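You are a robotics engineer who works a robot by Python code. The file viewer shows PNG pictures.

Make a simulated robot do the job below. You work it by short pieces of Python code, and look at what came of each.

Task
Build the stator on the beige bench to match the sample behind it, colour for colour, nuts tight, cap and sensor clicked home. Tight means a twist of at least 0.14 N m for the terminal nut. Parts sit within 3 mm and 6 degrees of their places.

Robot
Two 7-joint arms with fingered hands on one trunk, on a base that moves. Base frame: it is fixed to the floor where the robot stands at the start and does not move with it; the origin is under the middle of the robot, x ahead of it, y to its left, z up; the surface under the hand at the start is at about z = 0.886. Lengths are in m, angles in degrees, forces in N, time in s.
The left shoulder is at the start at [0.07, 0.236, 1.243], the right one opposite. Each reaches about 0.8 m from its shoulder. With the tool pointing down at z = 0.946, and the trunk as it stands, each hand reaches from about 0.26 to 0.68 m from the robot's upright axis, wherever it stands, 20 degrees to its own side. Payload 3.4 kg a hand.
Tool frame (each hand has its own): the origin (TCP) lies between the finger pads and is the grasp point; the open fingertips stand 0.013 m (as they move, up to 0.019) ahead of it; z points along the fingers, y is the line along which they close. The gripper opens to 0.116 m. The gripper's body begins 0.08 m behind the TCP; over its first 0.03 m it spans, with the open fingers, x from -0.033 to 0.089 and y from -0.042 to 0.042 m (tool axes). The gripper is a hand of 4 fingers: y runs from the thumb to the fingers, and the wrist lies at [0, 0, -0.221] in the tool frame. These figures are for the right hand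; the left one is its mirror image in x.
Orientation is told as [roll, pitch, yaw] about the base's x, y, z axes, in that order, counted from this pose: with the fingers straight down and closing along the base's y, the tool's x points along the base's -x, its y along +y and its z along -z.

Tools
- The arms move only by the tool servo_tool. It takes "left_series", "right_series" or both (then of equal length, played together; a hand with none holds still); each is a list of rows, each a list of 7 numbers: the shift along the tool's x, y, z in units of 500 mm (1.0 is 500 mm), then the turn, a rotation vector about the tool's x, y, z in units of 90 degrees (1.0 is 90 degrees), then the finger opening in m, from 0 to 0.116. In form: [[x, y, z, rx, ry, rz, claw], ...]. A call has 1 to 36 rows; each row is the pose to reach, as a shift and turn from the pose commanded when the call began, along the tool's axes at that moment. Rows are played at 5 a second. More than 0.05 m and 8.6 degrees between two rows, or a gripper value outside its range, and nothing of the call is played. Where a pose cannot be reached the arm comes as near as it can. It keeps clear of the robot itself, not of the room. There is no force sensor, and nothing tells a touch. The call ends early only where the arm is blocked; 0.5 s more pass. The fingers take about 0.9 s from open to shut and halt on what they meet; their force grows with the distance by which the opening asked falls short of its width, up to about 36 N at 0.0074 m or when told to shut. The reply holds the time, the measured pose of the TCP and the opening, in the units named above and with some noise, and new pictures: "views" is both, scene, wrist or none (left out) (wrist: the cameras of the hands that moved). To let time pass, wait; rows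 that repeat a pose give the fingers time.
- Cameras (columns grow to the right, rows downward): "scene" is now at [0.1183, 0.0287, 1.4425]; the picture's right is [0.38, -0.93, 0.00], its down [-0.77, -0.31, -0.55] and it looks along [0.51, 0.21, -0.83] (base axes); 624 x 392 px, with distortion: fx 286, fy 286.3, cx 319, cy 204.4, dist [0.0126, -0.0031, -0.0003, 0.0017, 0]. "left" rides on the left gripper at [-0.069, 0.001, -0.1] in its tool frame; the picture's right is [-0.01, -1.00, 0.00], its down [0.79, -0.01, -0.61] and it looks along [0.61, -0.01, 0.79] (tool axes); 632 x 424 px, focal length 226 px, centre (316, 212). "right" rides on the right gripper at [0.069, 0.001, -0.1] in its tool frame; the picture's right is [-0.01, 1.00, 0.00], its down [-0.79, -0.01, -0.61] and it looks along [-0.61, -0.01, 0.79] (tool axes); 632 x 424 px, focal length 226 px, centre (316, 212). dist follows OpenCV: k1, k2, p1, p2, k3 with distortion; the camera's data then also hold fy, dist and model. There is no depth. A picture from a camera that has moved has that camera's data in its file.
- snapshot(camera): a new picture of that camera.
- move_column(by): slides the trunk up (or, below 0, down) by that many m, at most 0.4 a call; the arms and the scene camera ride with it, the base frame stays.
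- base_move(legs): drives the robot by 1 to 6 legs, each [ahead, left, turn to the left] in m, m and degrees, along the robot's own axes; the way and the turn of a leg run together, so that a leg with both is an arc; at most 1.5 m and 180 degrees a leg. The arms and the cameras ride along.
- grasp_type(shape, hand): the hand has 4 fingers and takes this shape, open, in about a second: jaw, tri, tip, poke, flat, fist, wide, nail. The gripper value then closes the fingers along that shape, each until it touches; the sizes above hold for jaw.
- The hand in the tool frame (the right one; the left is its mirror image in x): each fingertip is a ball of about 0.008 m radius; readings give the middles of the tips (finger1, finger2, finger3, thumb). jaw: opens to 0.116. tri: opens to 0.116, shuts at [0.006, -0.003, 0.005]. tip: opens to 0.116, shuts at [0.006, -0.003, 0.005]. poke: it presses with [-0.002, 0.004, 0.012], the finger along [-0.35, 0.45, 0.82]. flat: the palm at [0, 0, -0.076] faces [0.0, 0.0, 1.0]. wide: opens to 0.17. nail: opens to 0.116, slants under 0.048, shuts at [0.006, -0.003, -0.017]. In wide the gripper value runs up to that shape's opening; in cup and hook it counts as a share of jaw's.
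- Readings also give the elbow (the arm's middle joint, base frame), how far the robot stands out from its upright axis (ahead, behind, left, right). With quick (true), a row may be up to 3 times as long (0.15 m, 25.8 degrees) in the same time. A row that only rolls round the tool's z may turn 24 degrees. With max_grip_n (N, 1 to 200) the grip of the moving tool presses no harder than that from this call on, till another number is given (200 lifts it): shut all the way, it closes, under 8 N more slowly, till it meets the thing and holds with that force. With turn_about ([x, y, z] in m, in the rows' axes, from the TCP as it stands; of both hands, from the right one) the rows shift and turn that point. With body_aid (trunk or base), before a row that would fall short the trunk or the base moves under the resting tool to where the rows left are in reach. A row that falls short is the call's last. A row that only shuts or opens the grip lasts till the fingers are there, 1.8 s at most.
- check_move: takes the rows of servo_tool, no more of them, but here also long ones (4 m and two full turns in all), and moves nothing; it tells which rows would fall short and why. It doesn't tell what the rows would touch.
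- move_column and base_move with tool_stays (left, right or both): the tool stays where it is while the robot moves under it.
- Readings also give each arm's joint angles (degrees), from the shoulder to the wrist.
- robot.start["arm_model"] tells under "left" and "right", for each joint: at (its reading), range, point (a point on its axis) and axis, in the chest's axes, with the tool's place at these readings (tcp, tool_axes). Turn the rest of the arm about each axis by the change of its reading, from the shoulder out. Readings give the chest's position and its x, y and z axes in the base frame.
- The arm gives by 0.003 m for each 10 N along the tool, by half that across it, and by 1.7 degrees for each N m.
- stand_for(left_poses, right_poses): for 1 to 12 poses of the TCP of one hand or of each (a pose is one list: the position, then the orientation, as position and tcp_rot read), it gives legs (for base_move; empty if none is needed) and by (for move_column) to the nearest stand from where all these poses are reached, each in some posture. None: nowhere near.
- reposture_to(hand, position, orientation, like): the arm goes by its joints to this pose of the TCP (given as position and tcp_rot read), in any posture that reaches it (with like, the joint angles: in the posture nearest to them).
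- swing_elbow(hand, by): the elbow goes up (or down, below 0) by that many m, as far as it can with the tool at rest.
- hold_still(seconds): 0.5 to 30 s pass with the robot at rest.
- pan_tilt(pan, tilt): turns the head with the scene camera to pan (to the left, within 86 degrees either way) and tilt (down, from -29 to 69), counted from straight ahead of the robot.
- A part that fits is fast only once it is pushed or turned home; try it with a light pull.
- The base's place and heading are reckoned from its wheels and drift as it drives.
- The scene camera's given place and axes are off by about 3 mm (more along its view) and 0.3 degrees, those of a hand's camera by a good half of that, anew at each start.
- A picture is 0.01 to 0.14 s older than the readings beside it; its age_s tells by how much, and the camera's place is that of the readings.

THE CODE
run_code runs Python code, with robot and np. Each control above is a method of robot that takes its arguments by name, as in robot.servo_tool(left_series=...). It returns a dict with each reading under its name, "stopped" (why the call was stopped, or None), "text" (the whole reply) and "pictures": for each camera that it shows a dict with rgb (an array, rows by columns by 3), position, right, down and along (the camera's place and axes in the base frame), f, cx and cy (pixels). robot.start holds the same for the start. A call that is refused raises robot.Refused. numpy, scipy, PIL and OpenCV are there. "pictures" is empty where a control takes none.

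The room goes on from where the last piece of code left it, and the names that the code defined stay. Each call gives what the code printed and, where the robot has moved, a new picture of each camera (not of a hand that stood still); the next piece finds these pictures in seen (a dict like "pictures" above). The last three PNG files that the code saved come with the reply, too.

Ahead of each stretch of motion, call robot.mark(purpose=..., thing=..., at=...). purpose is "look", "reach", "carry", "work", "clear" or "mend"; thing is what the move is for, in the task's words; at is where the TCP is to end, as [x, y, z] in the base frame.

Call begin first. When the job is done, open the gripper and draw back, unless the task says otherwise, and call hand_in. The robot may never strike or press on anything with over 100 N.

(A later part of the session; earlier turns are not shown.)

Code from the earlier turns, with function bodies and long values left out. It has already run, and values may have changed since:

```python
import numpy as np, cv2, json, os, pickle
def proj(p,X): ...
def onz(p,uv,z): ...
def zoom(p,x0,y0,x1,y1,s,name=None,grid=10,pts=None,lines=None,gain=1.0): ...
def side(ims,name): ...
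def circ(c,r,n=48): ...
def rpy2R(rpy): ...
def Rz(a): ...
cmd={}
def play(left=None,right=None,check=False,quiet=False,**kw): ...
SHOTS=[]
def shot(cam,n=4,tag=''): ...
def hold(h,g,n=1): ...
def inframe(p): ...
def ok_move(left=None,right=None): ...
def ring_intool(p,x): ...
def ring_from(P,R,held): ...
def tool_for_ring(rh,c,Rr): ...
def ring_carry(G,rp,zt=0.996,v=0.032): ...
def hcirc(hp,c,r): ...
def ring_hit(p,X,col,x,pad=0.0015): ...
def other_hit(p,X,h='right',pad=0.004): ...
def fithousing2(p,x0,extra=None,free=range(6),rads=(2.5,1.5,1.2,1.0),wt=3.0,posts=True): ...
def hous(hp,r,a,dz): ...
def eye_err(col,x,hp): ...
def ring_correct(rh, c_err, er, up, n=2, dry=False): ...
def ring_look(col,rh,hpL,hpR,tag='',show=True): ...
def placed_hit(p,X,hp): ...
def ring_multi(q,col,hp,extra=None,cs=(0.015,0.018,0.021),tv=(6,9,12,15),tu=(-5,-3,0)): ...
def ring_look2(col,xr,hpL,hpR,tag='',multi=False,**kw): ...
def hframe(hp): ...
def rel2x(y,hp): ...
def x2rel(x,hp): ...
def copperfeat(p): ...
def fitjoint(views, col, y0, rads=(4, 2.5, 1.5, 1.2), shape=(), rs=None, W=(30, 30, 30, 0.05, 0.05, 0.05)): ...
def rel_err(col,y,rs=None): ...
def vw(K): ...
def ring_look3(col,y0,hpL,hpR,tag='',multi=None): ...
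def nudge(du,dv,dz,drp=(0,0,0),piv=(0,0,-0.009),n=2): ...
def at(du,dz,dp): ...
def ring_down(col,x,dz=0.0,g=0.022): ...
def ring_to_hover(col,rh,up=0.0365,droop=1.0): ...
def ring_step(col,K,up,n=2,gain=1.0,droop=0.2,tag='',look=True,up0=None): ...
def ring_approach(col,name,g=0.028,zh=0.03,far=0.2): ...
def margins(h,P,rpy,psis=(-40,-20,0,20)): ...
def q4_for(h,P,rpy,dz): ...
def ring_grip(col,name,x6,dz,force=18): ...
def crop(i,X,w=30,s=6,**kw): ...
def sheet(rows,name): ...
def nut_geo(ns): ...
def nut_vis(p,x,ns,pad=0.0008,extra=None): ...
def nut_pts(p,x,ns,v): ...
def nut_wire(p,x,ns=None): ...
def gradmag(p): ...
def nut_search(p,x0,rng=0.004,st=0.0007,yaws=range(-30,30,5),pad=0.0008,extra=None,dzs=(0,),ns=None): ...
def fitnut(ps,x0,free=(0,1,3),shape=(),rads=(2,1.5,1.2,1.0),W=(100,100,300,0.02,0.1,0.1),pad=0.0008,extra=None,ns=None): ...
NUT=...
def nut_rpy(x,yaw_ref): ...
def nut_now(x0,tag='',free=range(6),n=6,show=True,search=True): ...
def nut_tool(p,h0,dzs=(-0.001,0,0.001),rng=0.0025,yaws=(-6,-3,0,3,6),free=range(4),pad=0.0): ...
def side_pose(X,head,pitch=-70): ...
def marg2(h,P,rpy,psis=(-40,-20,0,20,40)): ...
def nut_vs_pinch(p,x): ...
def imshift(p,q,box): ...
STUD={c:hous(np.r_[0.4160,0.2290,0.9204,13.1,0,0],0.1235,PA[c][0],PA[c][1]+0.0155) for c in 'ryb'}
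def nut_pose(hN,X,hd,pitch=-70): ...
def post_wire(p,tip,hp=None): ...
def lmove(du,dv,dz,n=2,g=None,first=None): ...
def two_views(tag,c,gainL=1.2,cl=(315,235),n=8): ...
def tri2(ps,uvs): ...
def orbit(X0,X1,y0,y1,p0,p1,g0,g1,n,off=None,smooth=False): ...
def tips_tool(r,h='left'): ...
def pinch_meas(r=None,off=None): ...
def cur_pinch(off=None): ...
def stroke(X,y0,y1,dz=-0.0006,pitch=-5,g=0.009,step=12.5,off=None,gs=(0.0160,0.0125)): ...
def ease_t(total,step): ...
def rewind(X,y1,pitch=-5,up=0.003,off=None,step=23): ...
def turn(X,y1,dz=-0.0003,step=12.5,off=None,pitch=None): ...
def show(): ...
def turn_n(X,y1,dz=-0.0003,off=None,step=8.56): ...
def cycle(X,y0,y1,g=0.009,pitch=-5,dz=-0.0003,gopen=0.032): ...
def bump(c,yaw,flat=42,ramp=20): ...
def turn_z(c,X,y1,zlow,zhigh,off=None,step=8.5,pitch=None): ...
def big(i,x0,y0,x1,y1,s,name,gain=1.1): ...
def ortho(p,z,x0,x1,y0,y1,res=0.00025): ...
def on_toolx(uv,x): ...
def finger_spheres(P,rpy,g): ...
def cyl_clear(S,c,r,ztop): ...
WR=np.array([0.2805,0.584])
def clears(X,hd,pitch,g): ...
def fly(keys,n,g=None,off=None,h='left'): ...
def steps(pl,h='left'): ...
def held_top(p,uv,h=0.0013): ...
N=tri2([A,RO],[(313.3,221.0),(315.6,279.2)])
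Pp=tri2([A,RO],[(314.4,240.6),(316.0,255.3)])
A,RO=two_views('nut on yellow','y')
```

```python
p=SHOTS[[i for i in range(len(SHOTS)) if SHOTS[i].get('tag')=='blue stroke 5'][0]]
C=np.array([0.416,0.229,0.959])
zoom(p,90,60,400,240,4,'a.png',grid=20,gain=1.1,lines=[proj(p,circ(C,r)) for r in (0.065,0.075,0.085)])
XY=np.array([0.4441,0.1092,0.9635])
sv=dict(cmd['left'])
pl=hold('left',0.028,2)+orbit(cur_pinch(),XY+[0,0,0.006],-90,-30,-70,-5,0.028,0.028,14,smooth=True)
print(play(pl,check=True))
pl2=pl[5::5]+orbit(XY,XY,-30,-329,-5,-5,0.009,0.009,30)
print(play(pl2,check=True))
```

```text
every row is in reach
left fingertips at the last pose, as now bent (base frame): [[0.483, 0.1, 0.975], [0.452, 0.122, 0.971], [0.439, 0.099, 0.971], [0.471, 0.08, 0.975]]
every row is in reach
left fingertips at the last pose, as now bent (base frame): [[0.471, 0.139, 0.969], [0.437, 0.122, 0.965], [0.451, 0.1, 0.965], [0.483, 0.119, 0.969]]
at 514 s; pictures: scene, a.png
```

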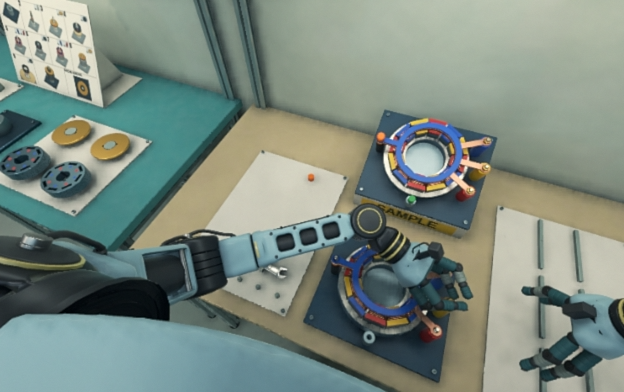

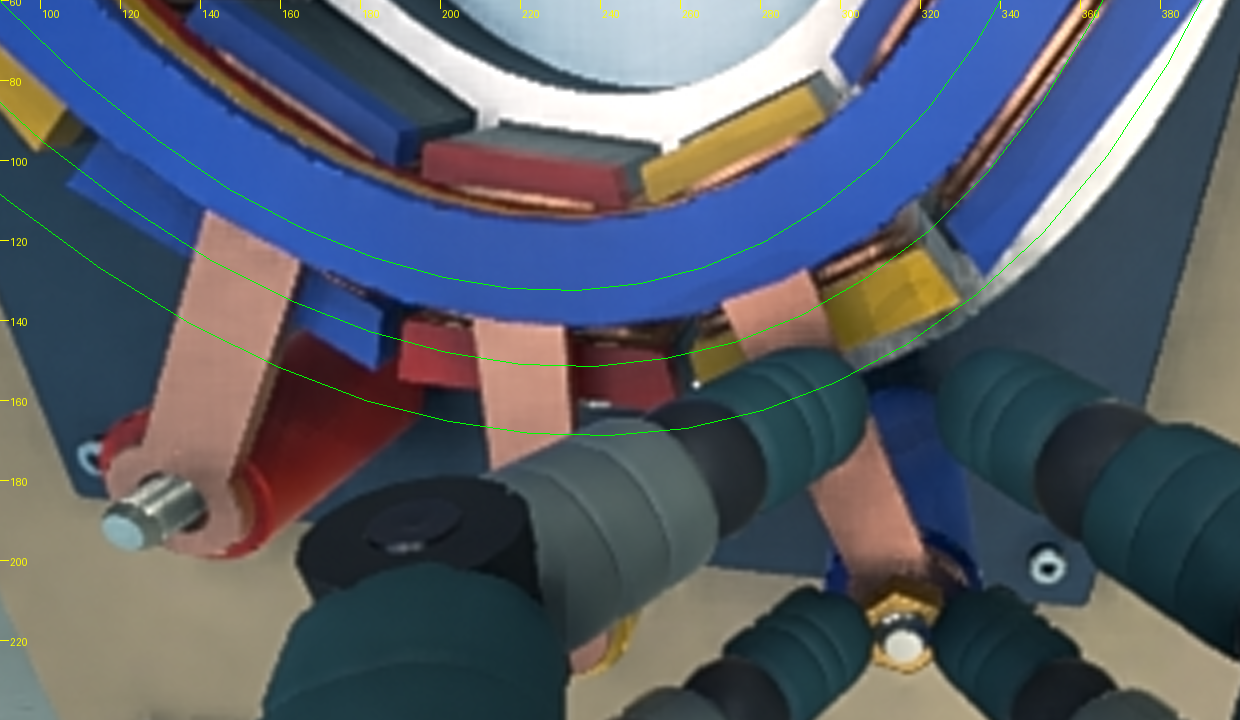

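```python
robot.mark(purpose='reach',thing='terminal nut',at=list(np.round(side_pose(XY,-30,-5)[0],4)))
XY=np.array([0.4440,0.1088,0.9632])
play(hold('left',0.028,1),quiet=True)
pl=fly([(0.35,XY+[0,0,0.007],-48,-70),(0.8,XY+[0,0,0.006],-12,-37),(1,XY,-5,-30)],16); print(steps(pl)); ok_move(pl); play(pl); show()
A,RO=two_views('around yellow nut','y',cl=(315,220))
```

```text
(np.float64(0.0029), np.float64(9.14))
Traceback (most recent call last):
  File "code226", line 4, in <module>
    pl=fly([(0.35,XY+[0,0,0.007],-48,-70),(0.8,XY+[0,0,0.006],-12,-37),(1,XY,-5,-30)],16); print(steps(pl)); ok_move(pl); play(pl); show()
                                                                                                                          ~~~~^^^^
Refused: row 8 steps farther than a row can; nothing moved
at 515 s; pictures: scene, left
```

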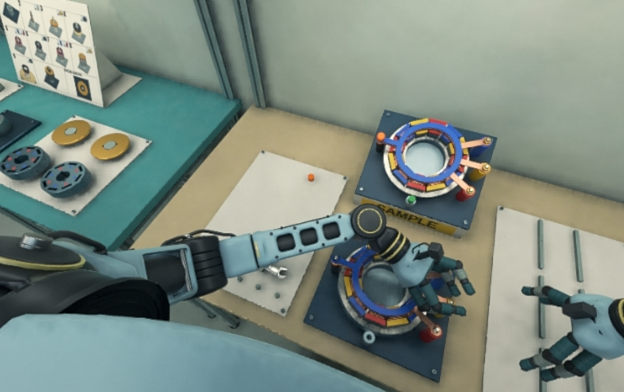

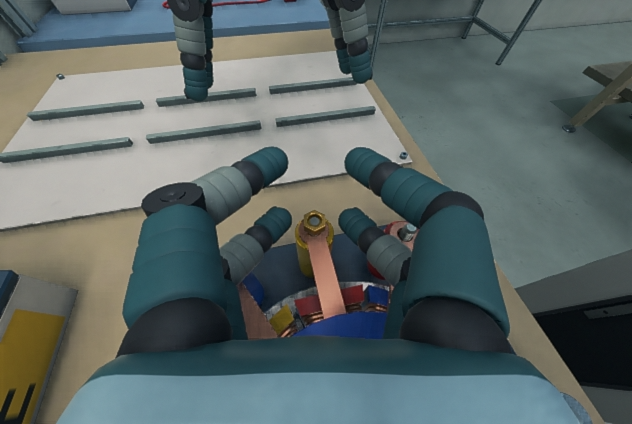

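```python
def stator_clear(pl,skip):
    out={}
    for P,rp,g in pl:
        S=finger_spheres(P,rp,g)
        for c in 'ryb':
            if c==skip: continue
            t=STUD[c]; v=min(cyl_clear(S,t,0.004,t[2]),cyl_clear(S,t,0.0075,t[2]-0.005),cyl_clear(S,t,0.013,t[2]-0.0155),cyl_clear(S,t,0.01,t[2]-0.0115)); out[c]=min(out.get(c,1),v)
        out['ring']=min(out.get('ring',1),cyl_clear(S,(0.416,0.229),0.07,0.959))
    return {k:round(float(v)*1000,1) for k,v in out.items()}
pl=fly([(0.35,XY+[0,0,0.007],-48,-72),(0.8,XY+[0,0,0.006],-12,-38),(1,XY,-5,-30)],18); print(steps(pl),stator_clear(pl,'y'))
print(stator_clear(orbit(XY,XY-[0,0,0.002],-30,-329,-5,-5,0.009,0.009,30),'y'),stator_clear(orbit(XY,XY,-30,-329,-5,-5,0.032,0.032,30),'y'))
assert min(stator_clear(pl,'y').values())>3
ok_move(pl); play(pl); show()
A,RO=two_views('around yellow nut','y',cl=(315,220))
```

```text
(np.float64(0.0028), np.float64(8.09)) {'r': 18.2, 'b': 4.4, 'ring': 12.9}
{'r': 6.6, 'b': 4.2, 'ring': 6.4} {'r': 3.9, 'b': -0.0, 'ring': 3.2}
left t 520.0 pos [0.4614, 0.0992, 0.97] rot [-0.1, -5.0, -30.0] gap 0.0278 | cmd [0.4603 0.0997 0.9699] [  0.  -5. -30.] q [55.3, -12.4, -81.8, 74.0, 49.8, -90.3, 129.0] chestz 1.3317  
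   tips [[-18.8, 22.5, 5.2], [18.9, 22.7, 4.7], [19.1, -21.8, 4.2], [-18.6, -21.6, 5.8]] pinch [0.4451 0.1083 0.9633]
at 520 s; pictures: scene, left, a.png
```

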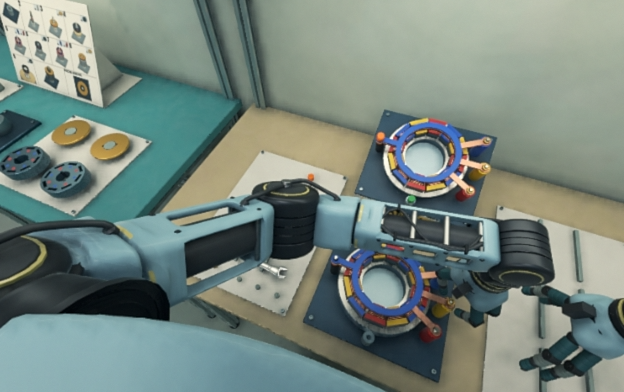

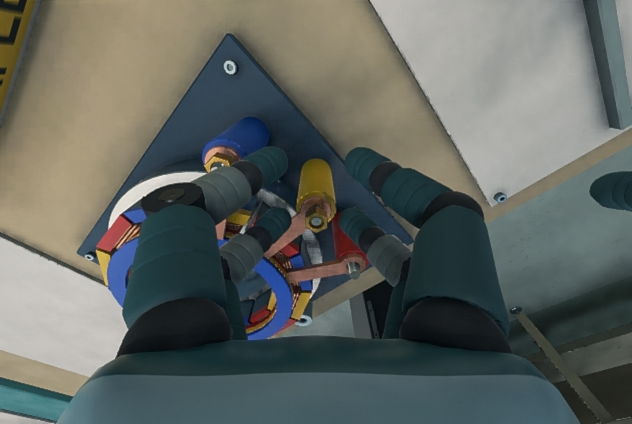

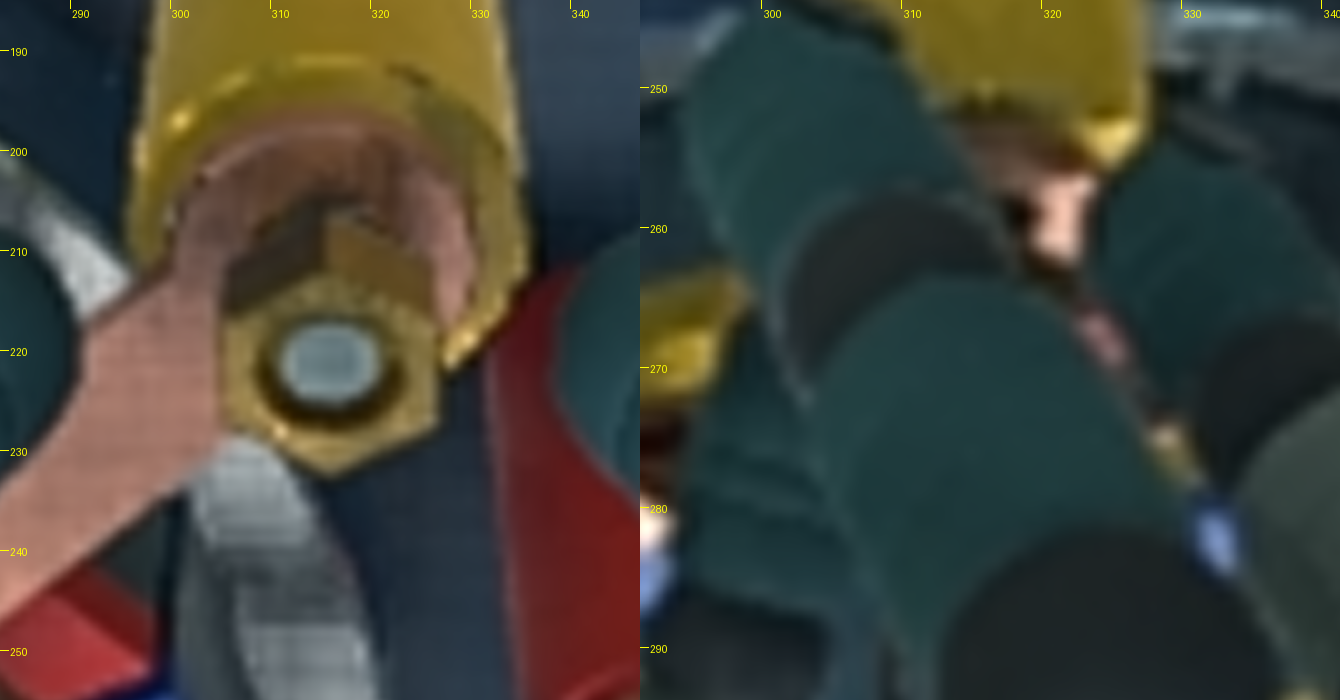

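```python
robot.mark(purpose='work',thing='terminal nut',at=list(np.round(side_pose(XY,-329,-5)[0],4)))
XY=np.array([0.4444,0.1084,0.9632])
play(hold('left',0.009,1),max_grip_n=4,quiet=True); show()
pl=turn_z('y',XY,-327,0.9624,0.9638); print(len(pl),steps(pl)); ok_move(pl); play(pl); show()
A,RO=two_views('yellow stroke 1','y',cl=(315,220))
```

```text
tips [[-18.9, 10.9, 3.5], [19.2, 12.5, 4.5], [18.6, -14.3, 4.8], [-19.0, -11.3, 3.9]] pinch [0.4451 0.1081 0.9633]
36 (np.float64(0.0029), np.float64(8.49))
left t 529.4 pos [0.4601, 0.1185, 0.9713] rot [0.2, -4.9, 33.2] gap 0.0094 | cmd [0.4599 0.1188 0.9705] [   0.   -5. -327.] q [77.6, -13.8, -104.0, 73.5, 76.5, -78.0, -159.3] chestz 1.3315  
   tips [[-19.2, 12.3, 4.9], [19.2, 12.5, 4.5], [18.9, -12.8, 4.9], [-19.0, -11.3, 3.9]] pinch [0.4446 0.108  0.9647]
at 529 s; pictures: scene, left, a.png
```

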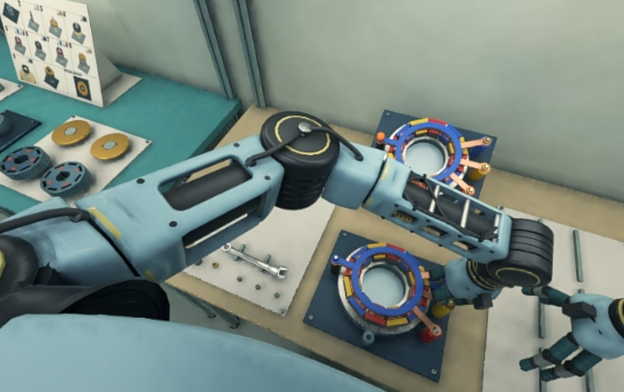

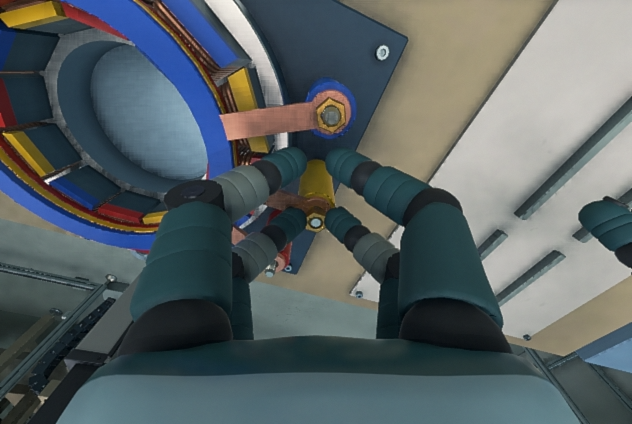

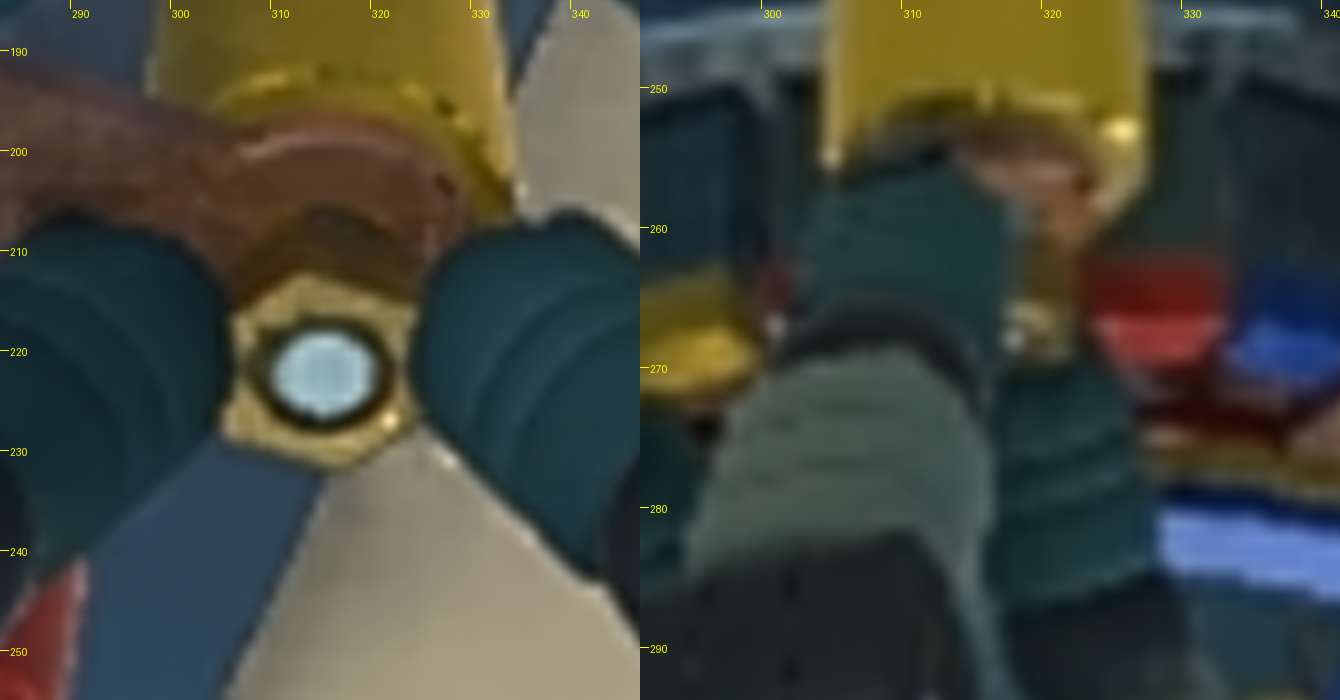

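```python
def cycle2(c,X,y0,y1,zlow,zhigh,g=0.009,gopen=0.026,up=0.007):
    X0=cur_pinch(); yc=cmd['left']['rpy'][2]
    play(orbit(X0,X0+[0,0,0.002],yc,yc+3,-5,-5,gopen,gopen,1),quiet=True)
    Xs=np.r_[X[:2],zlow+(zhigh-zlow)*bump(c,y0)]
    pl=rewind(Xs,y0,up=up-0.001); cl=stator_clear(pl,c); assert min(cl.values())>2.5,cl
    ok_move(pl); play(pl,quick=True,quiet=True); show()
    play(hold('left',g,1),max_grip_n=4,quiet=True); show()
    e=pinch_meas()-Xs; assert np.abs(e).max()<0.0028,e
    pl=turn_z(c,X,y1,zlow,zhigh); ok_move(pl); play(pl); show()
    return np.abs(pinch_meas()-cur_pinch()).max()<0.003
ok=cycle2('y',XY,-19,-316,0.9620,0.9636)
A0=inframe(shot('left',6,'yellow stroke 2'))
side([zoom(A0,283,185,347,255,10,grid=10,gain=1.2)],'b.png')
print(ok)
```

```text
tips [[-19.0, 21.5, 5.3], [18.5, 20.3, 4.0], [19.0, -21.2, 4.4], [-19.2, -21.3, 4.3]] pinch [0.4456 0.1098 0.9642]
   tips [[-19.3, 9.5, 3.2], [18.3, 12.7, 4.5], [19.0, -14.5, 5.1], [-19.7, -10.5, 3.7]] pinch [0.4455 0.1095 0.9642]
left t 543.7 pos [0.4579, 0.1219, 0.9697] rot [0.3, -5.0, 44.2] gap 0.0098 | cmd [0.4576 0.1216 0.9703] [   0.   -5. -316.] q [77.1, -13.7, -103.6, 73.7, 76.1, -79.3, -148.3] chestz 1.3317  
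   tips [[-19.6, 11.7, 3.6], [18.7, 12.4, 5.3], [18.8, -13.3, 4.7], [-18.4, -12.7, 4.2]] pinch [0.4447 0.1087 0.963 ]
True
at 544 s; pictures: scene, left, b.png
```

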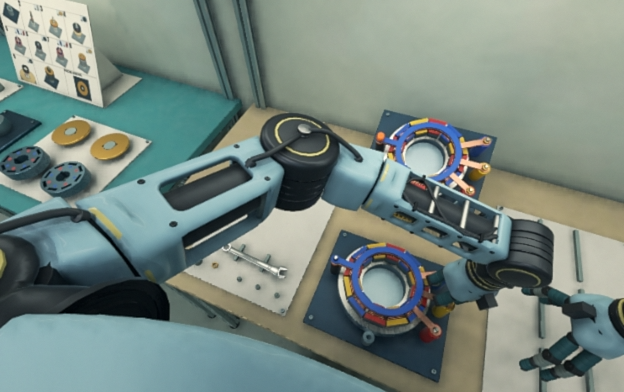

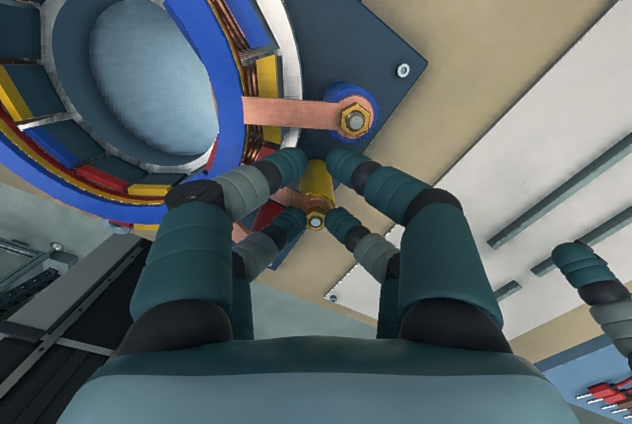

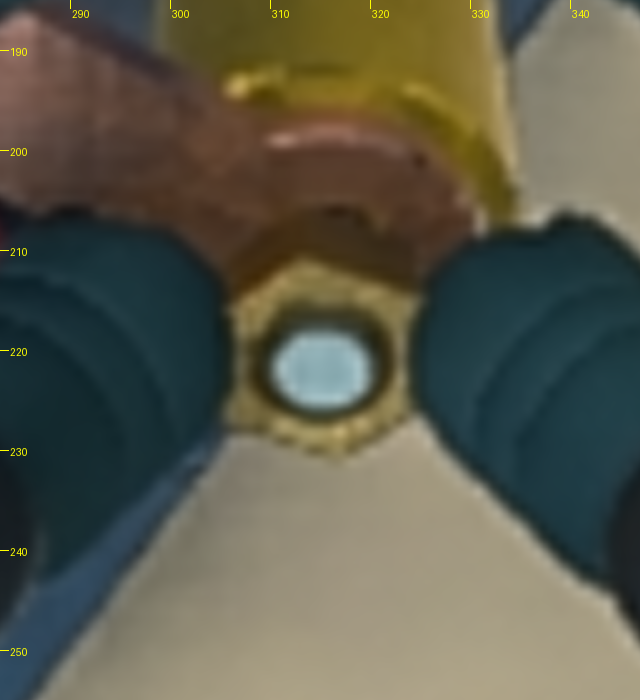

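```python
XY=np.array([0.4443,0.1083,0.9632])
ok=cycle2('y',XY,-15,-312,0.9618,0.9637)
A0=inframe(shot('left',6,'yellow stroke 3')); ims=[zoom(A0,283,185,347,255,10,grid=10,gain=1.2)]
side(ims,'b.png'); print(ok)
```

```text
tips [[-18.7, 21.1, 4.0], [18.6, 21.1, 3.6], [18.8, -21.0, 3.8], [-18.7, -21.5, 4.2]] pinch [0.4451 0.1091 0.964 ]
   tips [[-18.6, 11.7, 4.9], [19.0, 13.8, 5.3], [19.8, -13.7, 4.9], [-19.2, -11.9, 4.9]] pinch [0.4449 0.1091 0.9643]
left t 557.8 pos [0.4577, 0.123, 0.9709] rot [0.2, -5.0, 48.4] gap 0.009 | cmd [0.4566 0.1224 0.9704] [   0.   -5. -312.] q [77.9, -13.9, -104.3, 73.6, 77.4, -79.0, -144.2] chestz 1.3316  
   tips [[-19.3, 12.6, 5.7], [19.1, 11.8, 5.7], [19.2, -12.7, 6.2], [-19.2, -11.9, 4.9]] pinch [0.4455 0.1088 0.9642]
True
at 558 s; pictures: scene, left, b.png
```

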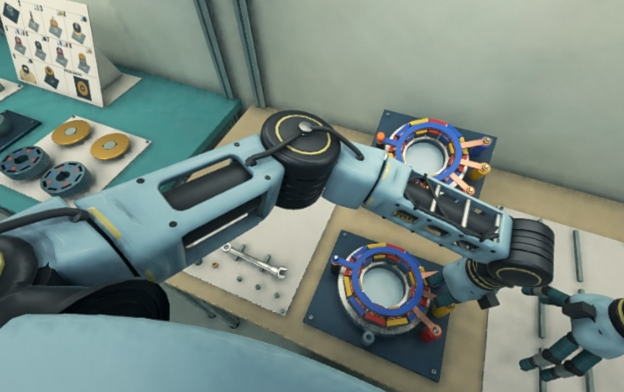

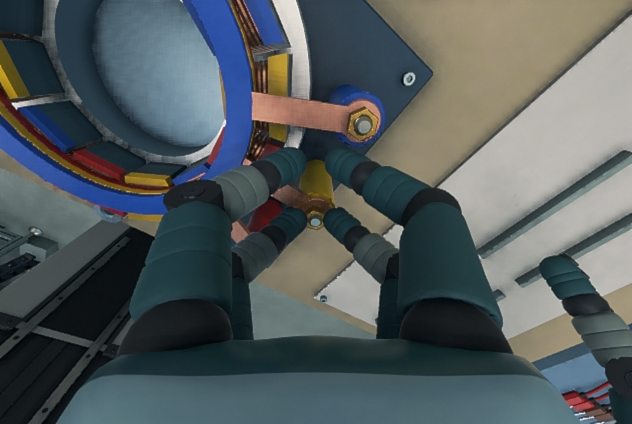

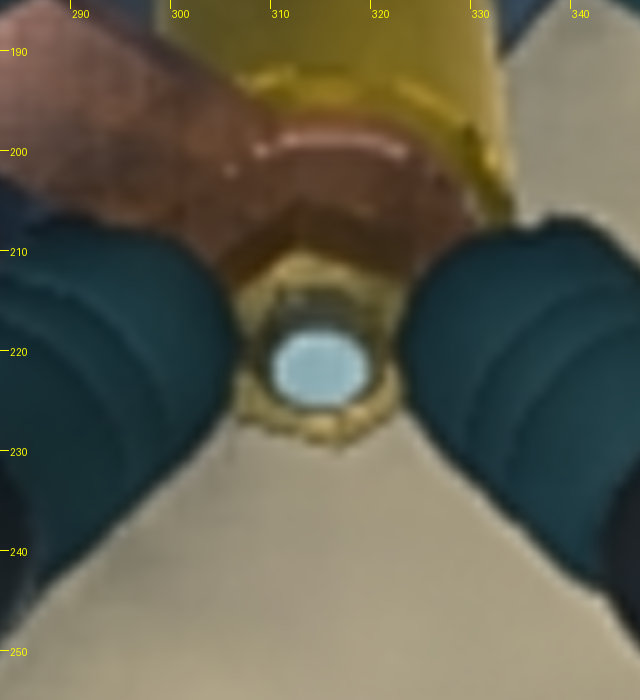

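```python
ok=cycle2('y',XY,-10,-307,0.9615,0.9635,g=0.008)
A0=inframe(shot('left',6,'yellow stroke 4')); ims=[zoom(A0,283,185,347,255,10,grid=10,gain=1.2)]
side(ims,'b.png'); print(ok)
```

```text
Traceback (most recent call last):
  File "code231", line 1, in <module>
    ok=cycle2('y',XY,-10,-307,0.9615,0.9635,g=0.008)
  File "code229", line 5, in cycle2
    pl=rewind(Xs,y0,up=up-0.001); cl=stator_clear(pl,c); assert min(cl.values())>2.5,cl
                                                                ^^^^^^^^^^^^^^^^^^^^
AssertionError: {'r': 9.9, 'b': 2.5, 'ring': 10.7}
at 559 s; pictures: scene, left
```

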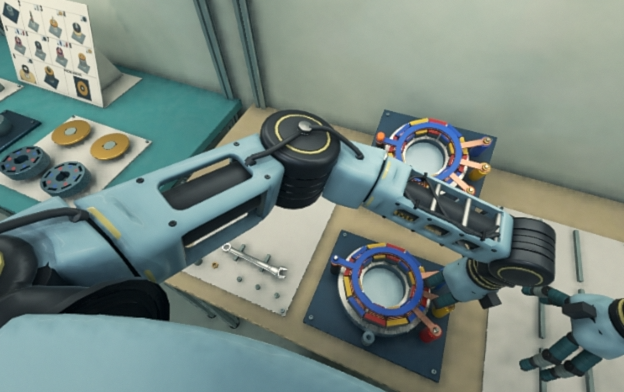

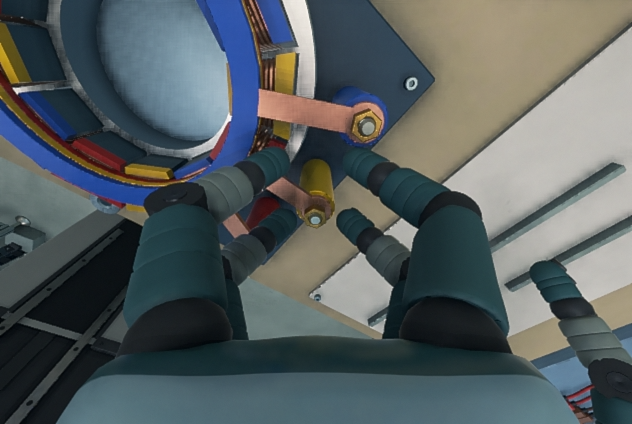

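```python
def cycle2(c,X,y0,y1,zlow,zhigh,g=0.009,gopen=0.026,up=0.007):
    X0=cur_pinch(); yc=cmd['left']['rpy'][2]
    if cmd['left']['g']<0.02: play(orbit(X0,X0+[0,0,0.002],yc,yc+3,-5,-5,gopen,gopen,1),quiet=True)
    Xs=np.r_[X[:2],zlow+(zhigh-zlow)*bump(c,y0)]
    pl=rewind(Xs,y0,up=up-0.001); cl=stator_clear(pl,c); assert min(cl.values())>1.5,cl
    ok_move(pl); play(pl,quick=True,quiet=True); show()
    play(hold('left',g,1),max_grip_n=4,quiet=True); show()
    e=pinch_meas()-Xs; assert np.abs(e).max()<0.0028,e
    pl=turn_z(c,X,y1,zlow,zhigh); ok_move(pl); play(pl); show()
    return np.abs(pinch_meas()-cur_pinch()).max()<0.003
ok=cycle2('y',XY,-11,-308,0.9615,0.9635,g=0.008)
A0=inframe(shot('left',6,'yellow stroke 4')); ims=[zoom(A0,283,185,347,255,10,grid=10,gain=1.2)]
side(ims,'b.png'); print(ok)
```

```text
tips [[-19.0, 21.3, 5.3], [19.0, 21.3, 4.8], [19.0, -21.1, 5.0], [-18.7, -21.1, 5.5]] pinch [0.4444 0.1089 0.9637]
   tips [[-20.0, 9.6, 3.9], [19.3, 13.2, 5.0], [18.6, -13.0, 4.9], [-18.4, -11.9, 2.6]] pinch [0.4445 0.1084 0.9645]
left t 571.9 pos [0.4562, 0.1248, 0.9734] rot [0.2, -5.0, 51.9] gap 0.0089 | cmd [0.4556 0.1232 0.9702] [   0.   -5. -308.] q [77.3, -13.9, -103.6, 73.4, 77.0, -79.9, -140.9] chestz 1.3321  
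   tips [[-18.2, 12.7, 3.6], [18.5, 7.5, 2.6], [18.9, -7.9, 2.1], [-18.4, -11.9, 2.6]] pinch [0.4449 0.1099 0.9667]
False
at 572 s; pictures: scene, left, b.png
```

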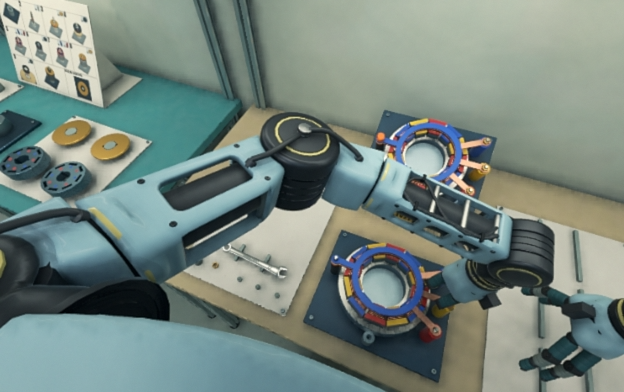

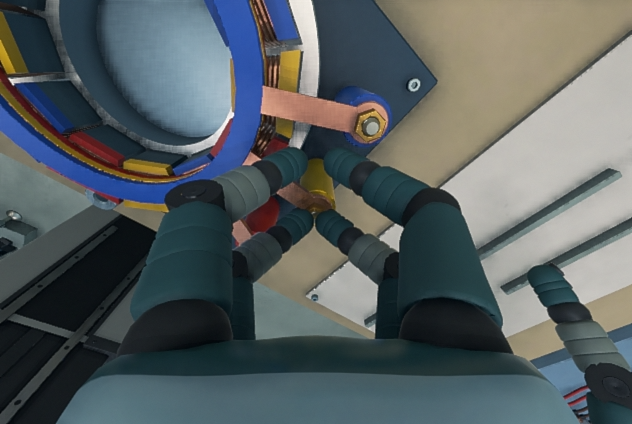

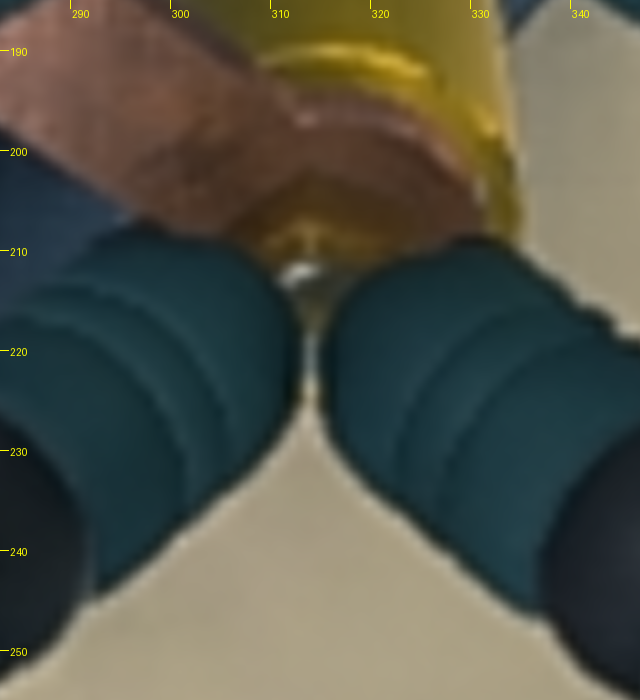

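```python
X0=cur_pinch(); play(orbit(X0,X0+[0,0,0.003],-308,-305,-5,-5,0.026,0.026,1),quiet=True); show()
A,RO=two_views('yellow after 4','y',cl=(315,220))
```

```text
tips [[-18.6, 21.5, 3.7], [18.9, 21.8, 4.3], [19.4, -22.5, 5.0], [-19.6, -20.5, 4.2]] pinch [0.4456 0.1081 0.9663]
at 573 s; pictures: scene, left, a.png
```

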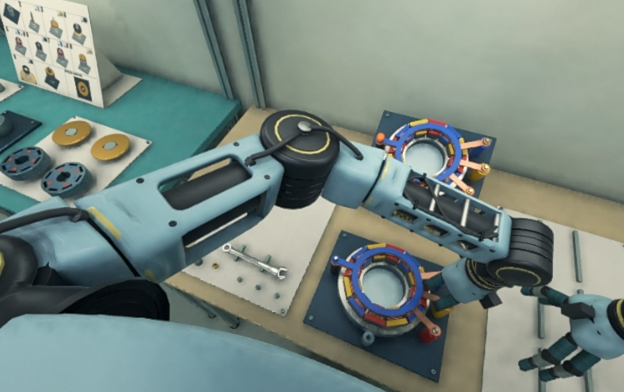

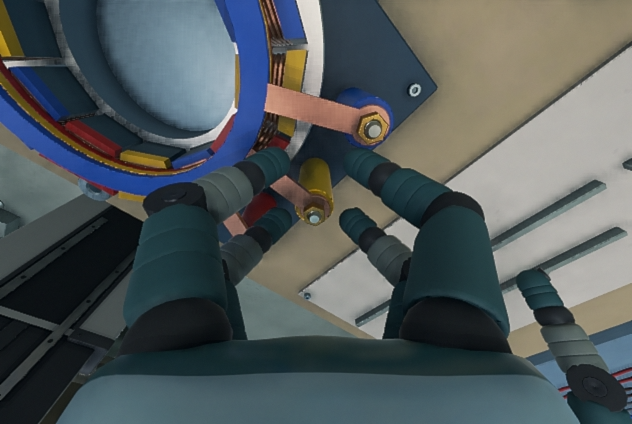

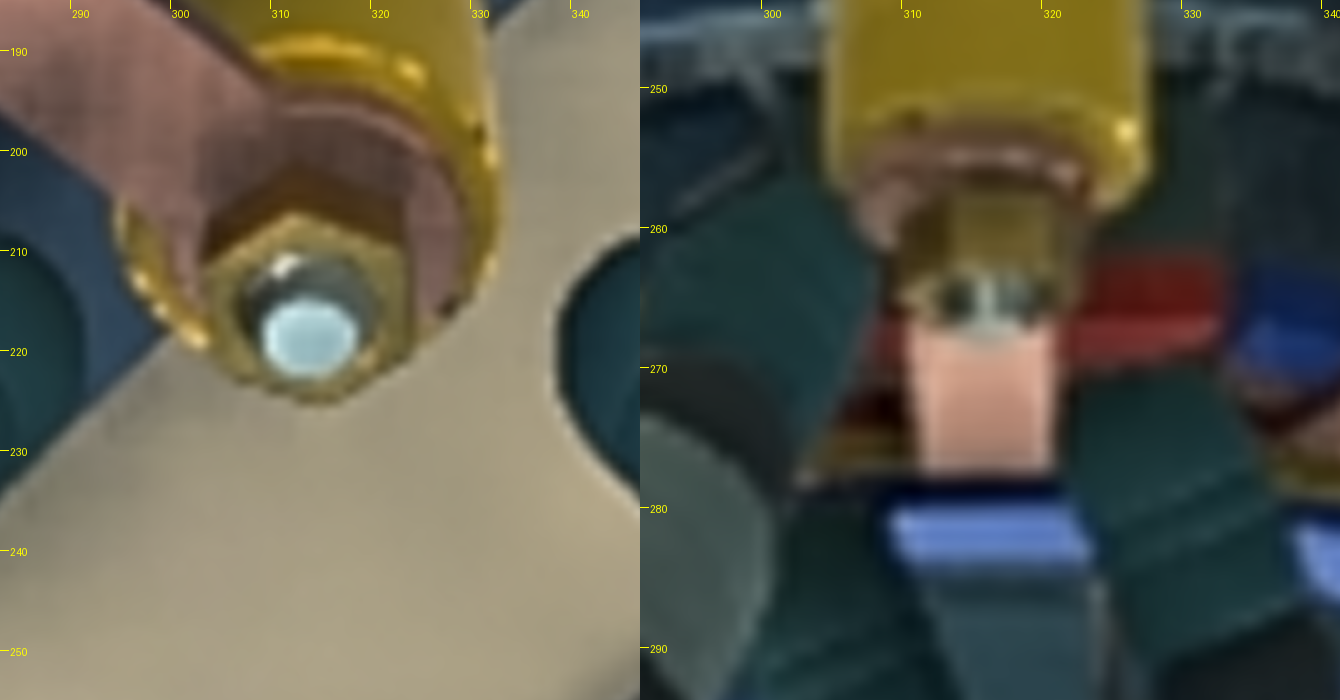

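```python
ok=cycle2('y',XY,-8,-300,0.9612,0.9632,g=0.0085)
A0=inframe(shot('left',6,'yellow stroke 5')); ims=[zoom(A0,283,185,347,255,10,grid=10,gain=1.2)]
side(ims,'b.png'); print(ok)
```

```text
tips [[-18.6, 21.5, 3.7], [19.0, 20.6, 4.6], [19.1, -20.8, 5.3], [-19.6, -20.5, 4.2]] pinch [0.4456 0.1096 0.9632]
   tips [[-18.2, 8.7, 3.1], [19.1, 13.1, 4.5], [19.3, -12.4, 4.2], [-19.1, -10.3, 4.3]] pinch [0.4438 0.1066 0.9622]
left t 585.9 pos [0.4543, 0.1236, 0.9691] rot [0.0, -4.8, 59.9] gap 0.0087 | cmd [0.4534 0.1246 0.9694] [   0.   -5. -300.] q [78.1, -14.1, -104.7, 73.4, 78.6, -79.0, -132.6] chestz 1.3305  
   tips [[-19.5, 11.4, 3.8], [19.1, 13.1, 4.5], [18.7, -12.2, 4.5], [-18.9, -12.7, 5.2]] pinch [0.4452 0.1073 0.9625]
True
at 586 s; pictures: scene, left, b.png
```

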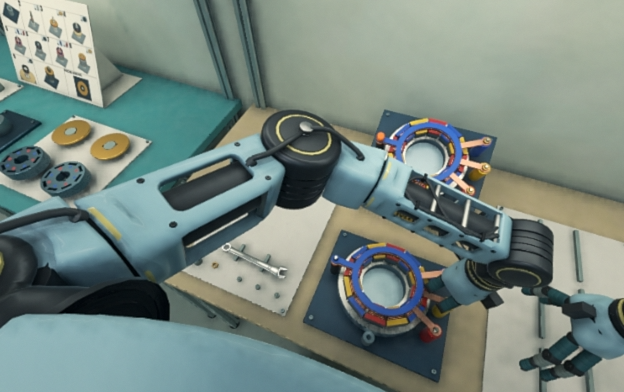

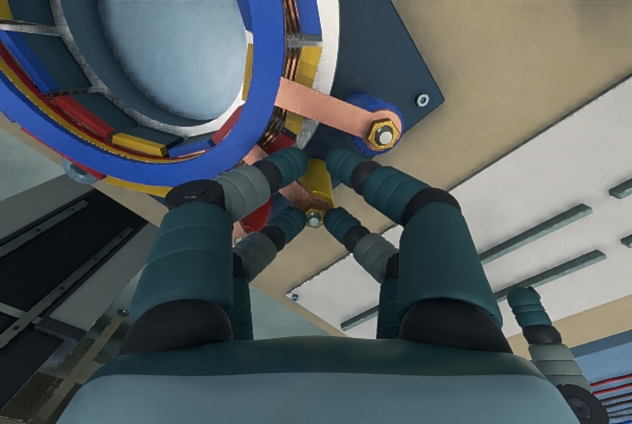

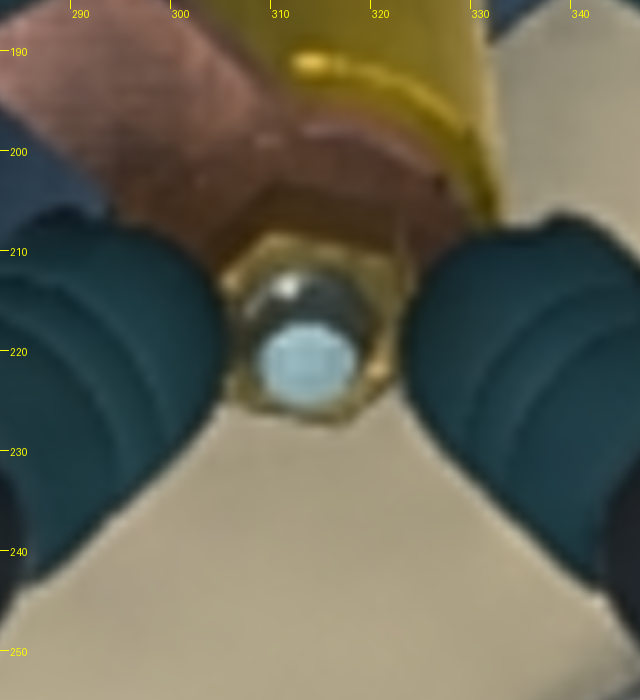

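```python
FLAT={'b':-258.0,'y':-283.0}
X3=np.r_[NUT['n3'][:2]+[0.001,0.001],0.892]
for hd in (-70,-74,-78,-82):
    c1,P,rp=clears(X3,hd,-70,0.019); c2,_,_=clears(X3,hd,-70,0.011); print(hd,c1,c2,[(m[0],m[2]) for m in marg2('left',P,rp)])
robot.mark(purpose='clear',thing='terminal nut',at=list(np.round(cmd['left']['P']+[0,0,0.012],4)))
X0=cur_pinch(); pl=orbit(X0,X0+[0,0,0.012],-300,-292,-5,-5,0.020,0.020,2); play(pl,quiet=True)
X0=cur_pinch()
pl=fly([(0.18,X0+[-0.005,0.012,0.035],-10,-250),(0.55,np.array([0.34,0.35,1.04]),-38,-160),(0.84,np.array([0.248,0.55,0.985]),-65,-95),(1,X3+[0,0,0.035],-70,-78)],25)
print(steps(pl)); print(play(pl,check=True))
```

```text
-70 {'ring': 4.7} {'ring': 7.4} [(-40, 6), (-20, 17), (0, 27), (20, 18), (40, 0)]
-74 {'ring': 3.2, 'shank': 11.5} {'ring': 5.8, 'sensor': 11.8} [(-40, 4), (-20, 14), (0, 24), (20, 19), (40, 1)]
-78 {'ring': 1.5, 'shank': 10.3, 'sensor': 11.5} {'ring': 4.0, 'sensor': 9.1} [(-40, 1), (-20, 12), (0, 21), (20, 21), (40, 3)]
-82 {'ring': -0.3, 'shank': 8.9, 'sensor': 8.7} {'ring': 2.1, 'shank': 11.5, 'sensor': 6.3} [(-40, -1), (-20, 10), (0, 19), (20, 22), (40, 4)]
(np.float64(0.0406), np.float64(12.2))
every row is in reach
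left fingertips at the last pose, as now bent (base frame): [[0.258, 0.566, 0.964], [0.256, 0.578, 0.928], [0.221, 0.571, 0.928], [0.223, 0.558, 0.963]]
at 587 s; pictures: scene, left
```

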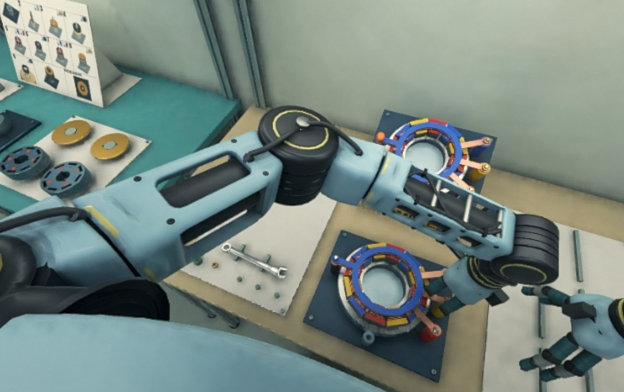

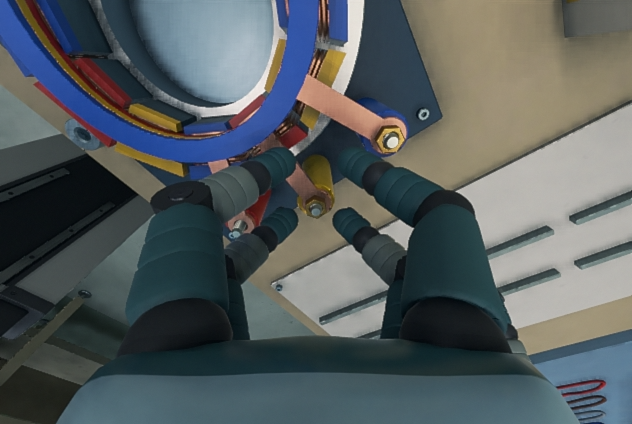

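```python
S=shot('scene',2,'scene check')
P,rp=side_pose(X3,-75); Wp=P+rpy2R(rp)@[0,0,-0.221]; print(Wp,marg2('left',P,rp))
ln=[proj(S,circ(np.r_[Wp[:2],0.885],0.05)),proj(S,circ(np.r_[Wp[:2],0.945],0.05)),proj(S,circ(np.r_[X3[:2],0.89],0.01))]
zoom(S,0,80,330,330,4,'a.png',grid=20,gain=1.1,lines=ln)
```

```text
[0.185  0.7734 0.9873] [(-40, [-17, 30, 27, 71, 95, -112, -30], 3, 1.1), (-20, [-22, 42, 14, 71, 111, -101, -32], 14, 1.13), (0, [-24, 54, 0, 71, 127, -92, -38], 23, 1.17), (20, [-20, 66, -20, 71, 144, -84, -46], 20, 1.21), (40, [3, 75, -58, 71, 162, -79, -56], 2, 1.24)]
at 587 s; pictures: a.png
```

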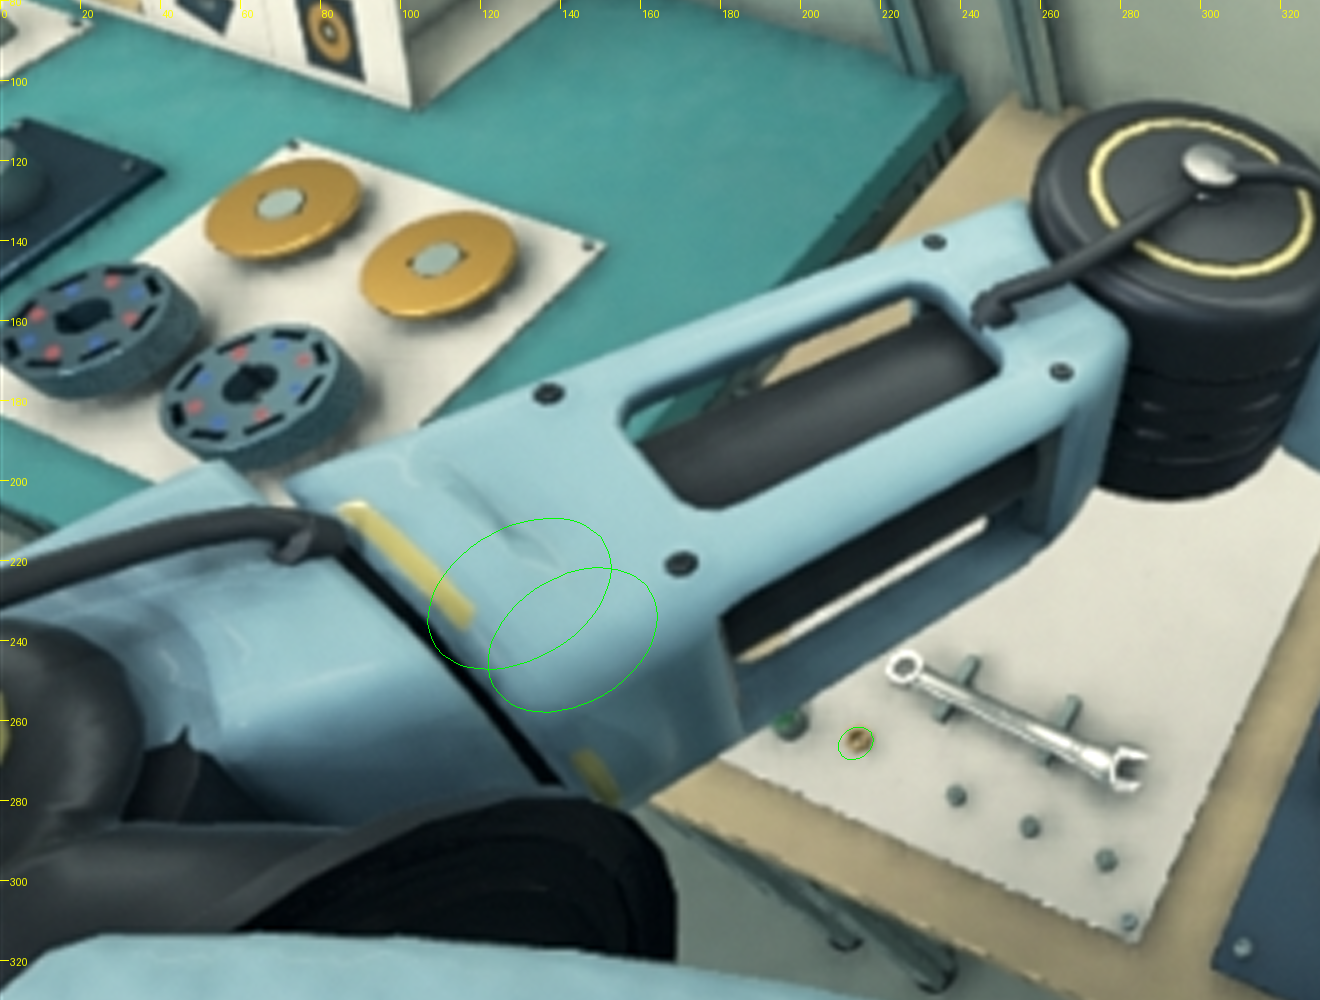

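```python
sc=[(i,SHOTS[i].get('tag'),np.round(SHOTS[i]['position'],3)) for i in range(len(SHOTS)) if SHOTS[i]['rgb'].shape[1]==624]
print(sc[:12], len(sc))
S0=robot.start['pictures']['scene']; print(S0['position'],S['position'])
side([zoom(S0,0,40,260,300,2.5,grid=20),zoom(S,0,40,260,300,2.5,grid=20)],'a.png')
```

```text
[(1, '', array([0.176, 0.227, 1.442])), (5, '', array([0.176, 0.228, 1.442])), (9, '', array([0.176, 0.227, 1.441])), (15, '', array([0.176, 0.226, 1.442])), (18, '', array([0.175, 0.228, 1.445])), (169, 'scene after rings', array([0.176, 0.229, 1.529])), (181, 'scene nut', array([0.176, 0.228, 1.528])), (281, 'scene check', array([0.177, 0.225, 1.53 ]))] 8
[0.1183 0.0287 1.4425] [0.1767 0.2252 1.5303]
at 587 s; pictures: a.png
```

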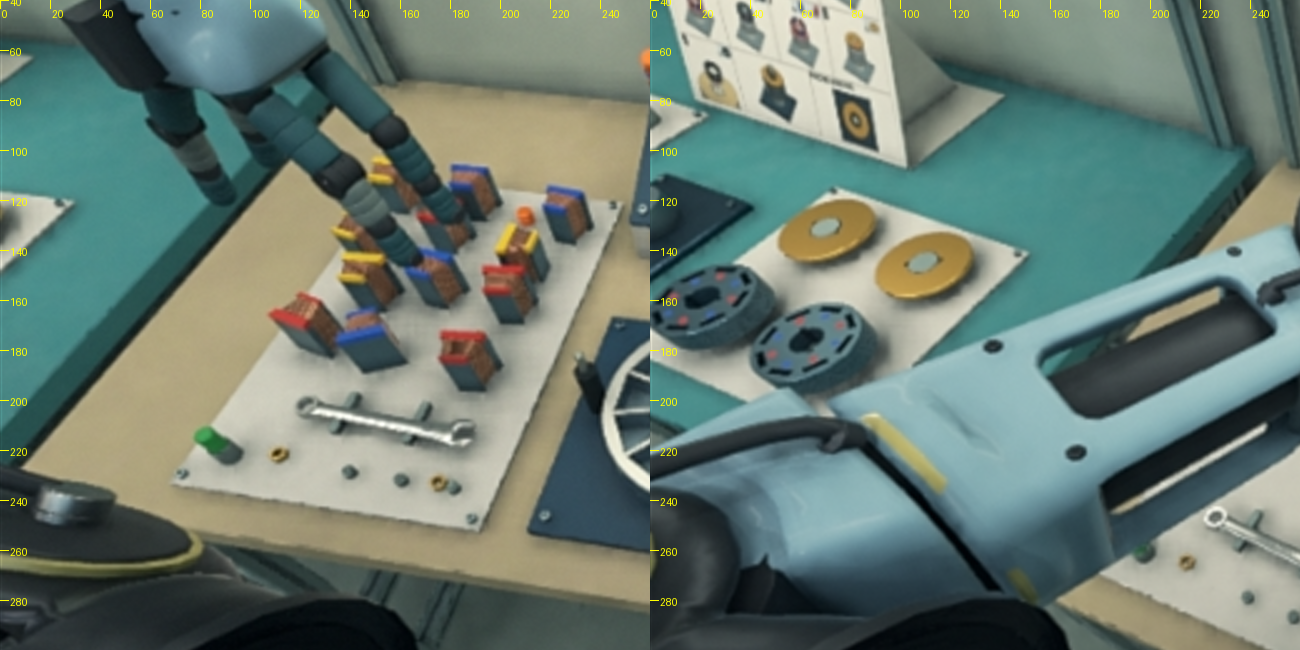

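```python
print(tri2([S0,S],[(23.6,121.2),(147.0,141.3)]))
print(tri2([S0,S],[(72.6,229.3),(185,266)]), onz(S,(108,255),0.886))
```

```text
[0.4045 1.055  0.8882]
[0.1953 0.6192 0.9079] [[0.1095 0.8063 0.886 ]]
at 587 s; pictures: none, as the robot has not moved
```

```python
robot.mark(purpose='reach',thing='terminal nut',at=list(np.round(side_pose(X3,-78)[0],4)))
play(pl,quick=True); show()
A=inframe(shot('left',6,'hover n3'))
x=NUT['n3'].copy(); x[2]=0.8905; uv=proj(A,x[:3])[0]; print(uv)
zoom(A,uv[0]-85,uv[1]-55,uv[0]+55,uv[1]+85,7,'a.png',grid=10,gain=1.1,lines=nut_wire(A,x)+[proj(A,circ(np.r_[WR,0.903],0.011)),proj(A,circ(np.array([0.2235,0.612,0.92]),0.0085))])
```

```text
left t 592.9 pos [0.2394, 0.5746, 0.9468] rot [0.3, -70.2, -78.5] gap 0.0201 | cmd [0.2387 0.5727 0.9468] [  0. -70. -78.] q [11.1, 81.9, -65.8, 77.9, 164.1, -79.2, -55.0] chestz 1.3315  
   tips [[-19.0, 18.4, 3.6], [19.5, 18.5, 5.0], [19.2, -17.4, 5.2], [-18.6, -18.1, 4.6]] pinch [0.2388 0.5763 0.927 ]
[316.5555 243.7051]
at 593 s; pictures: scene, left, a.png
```

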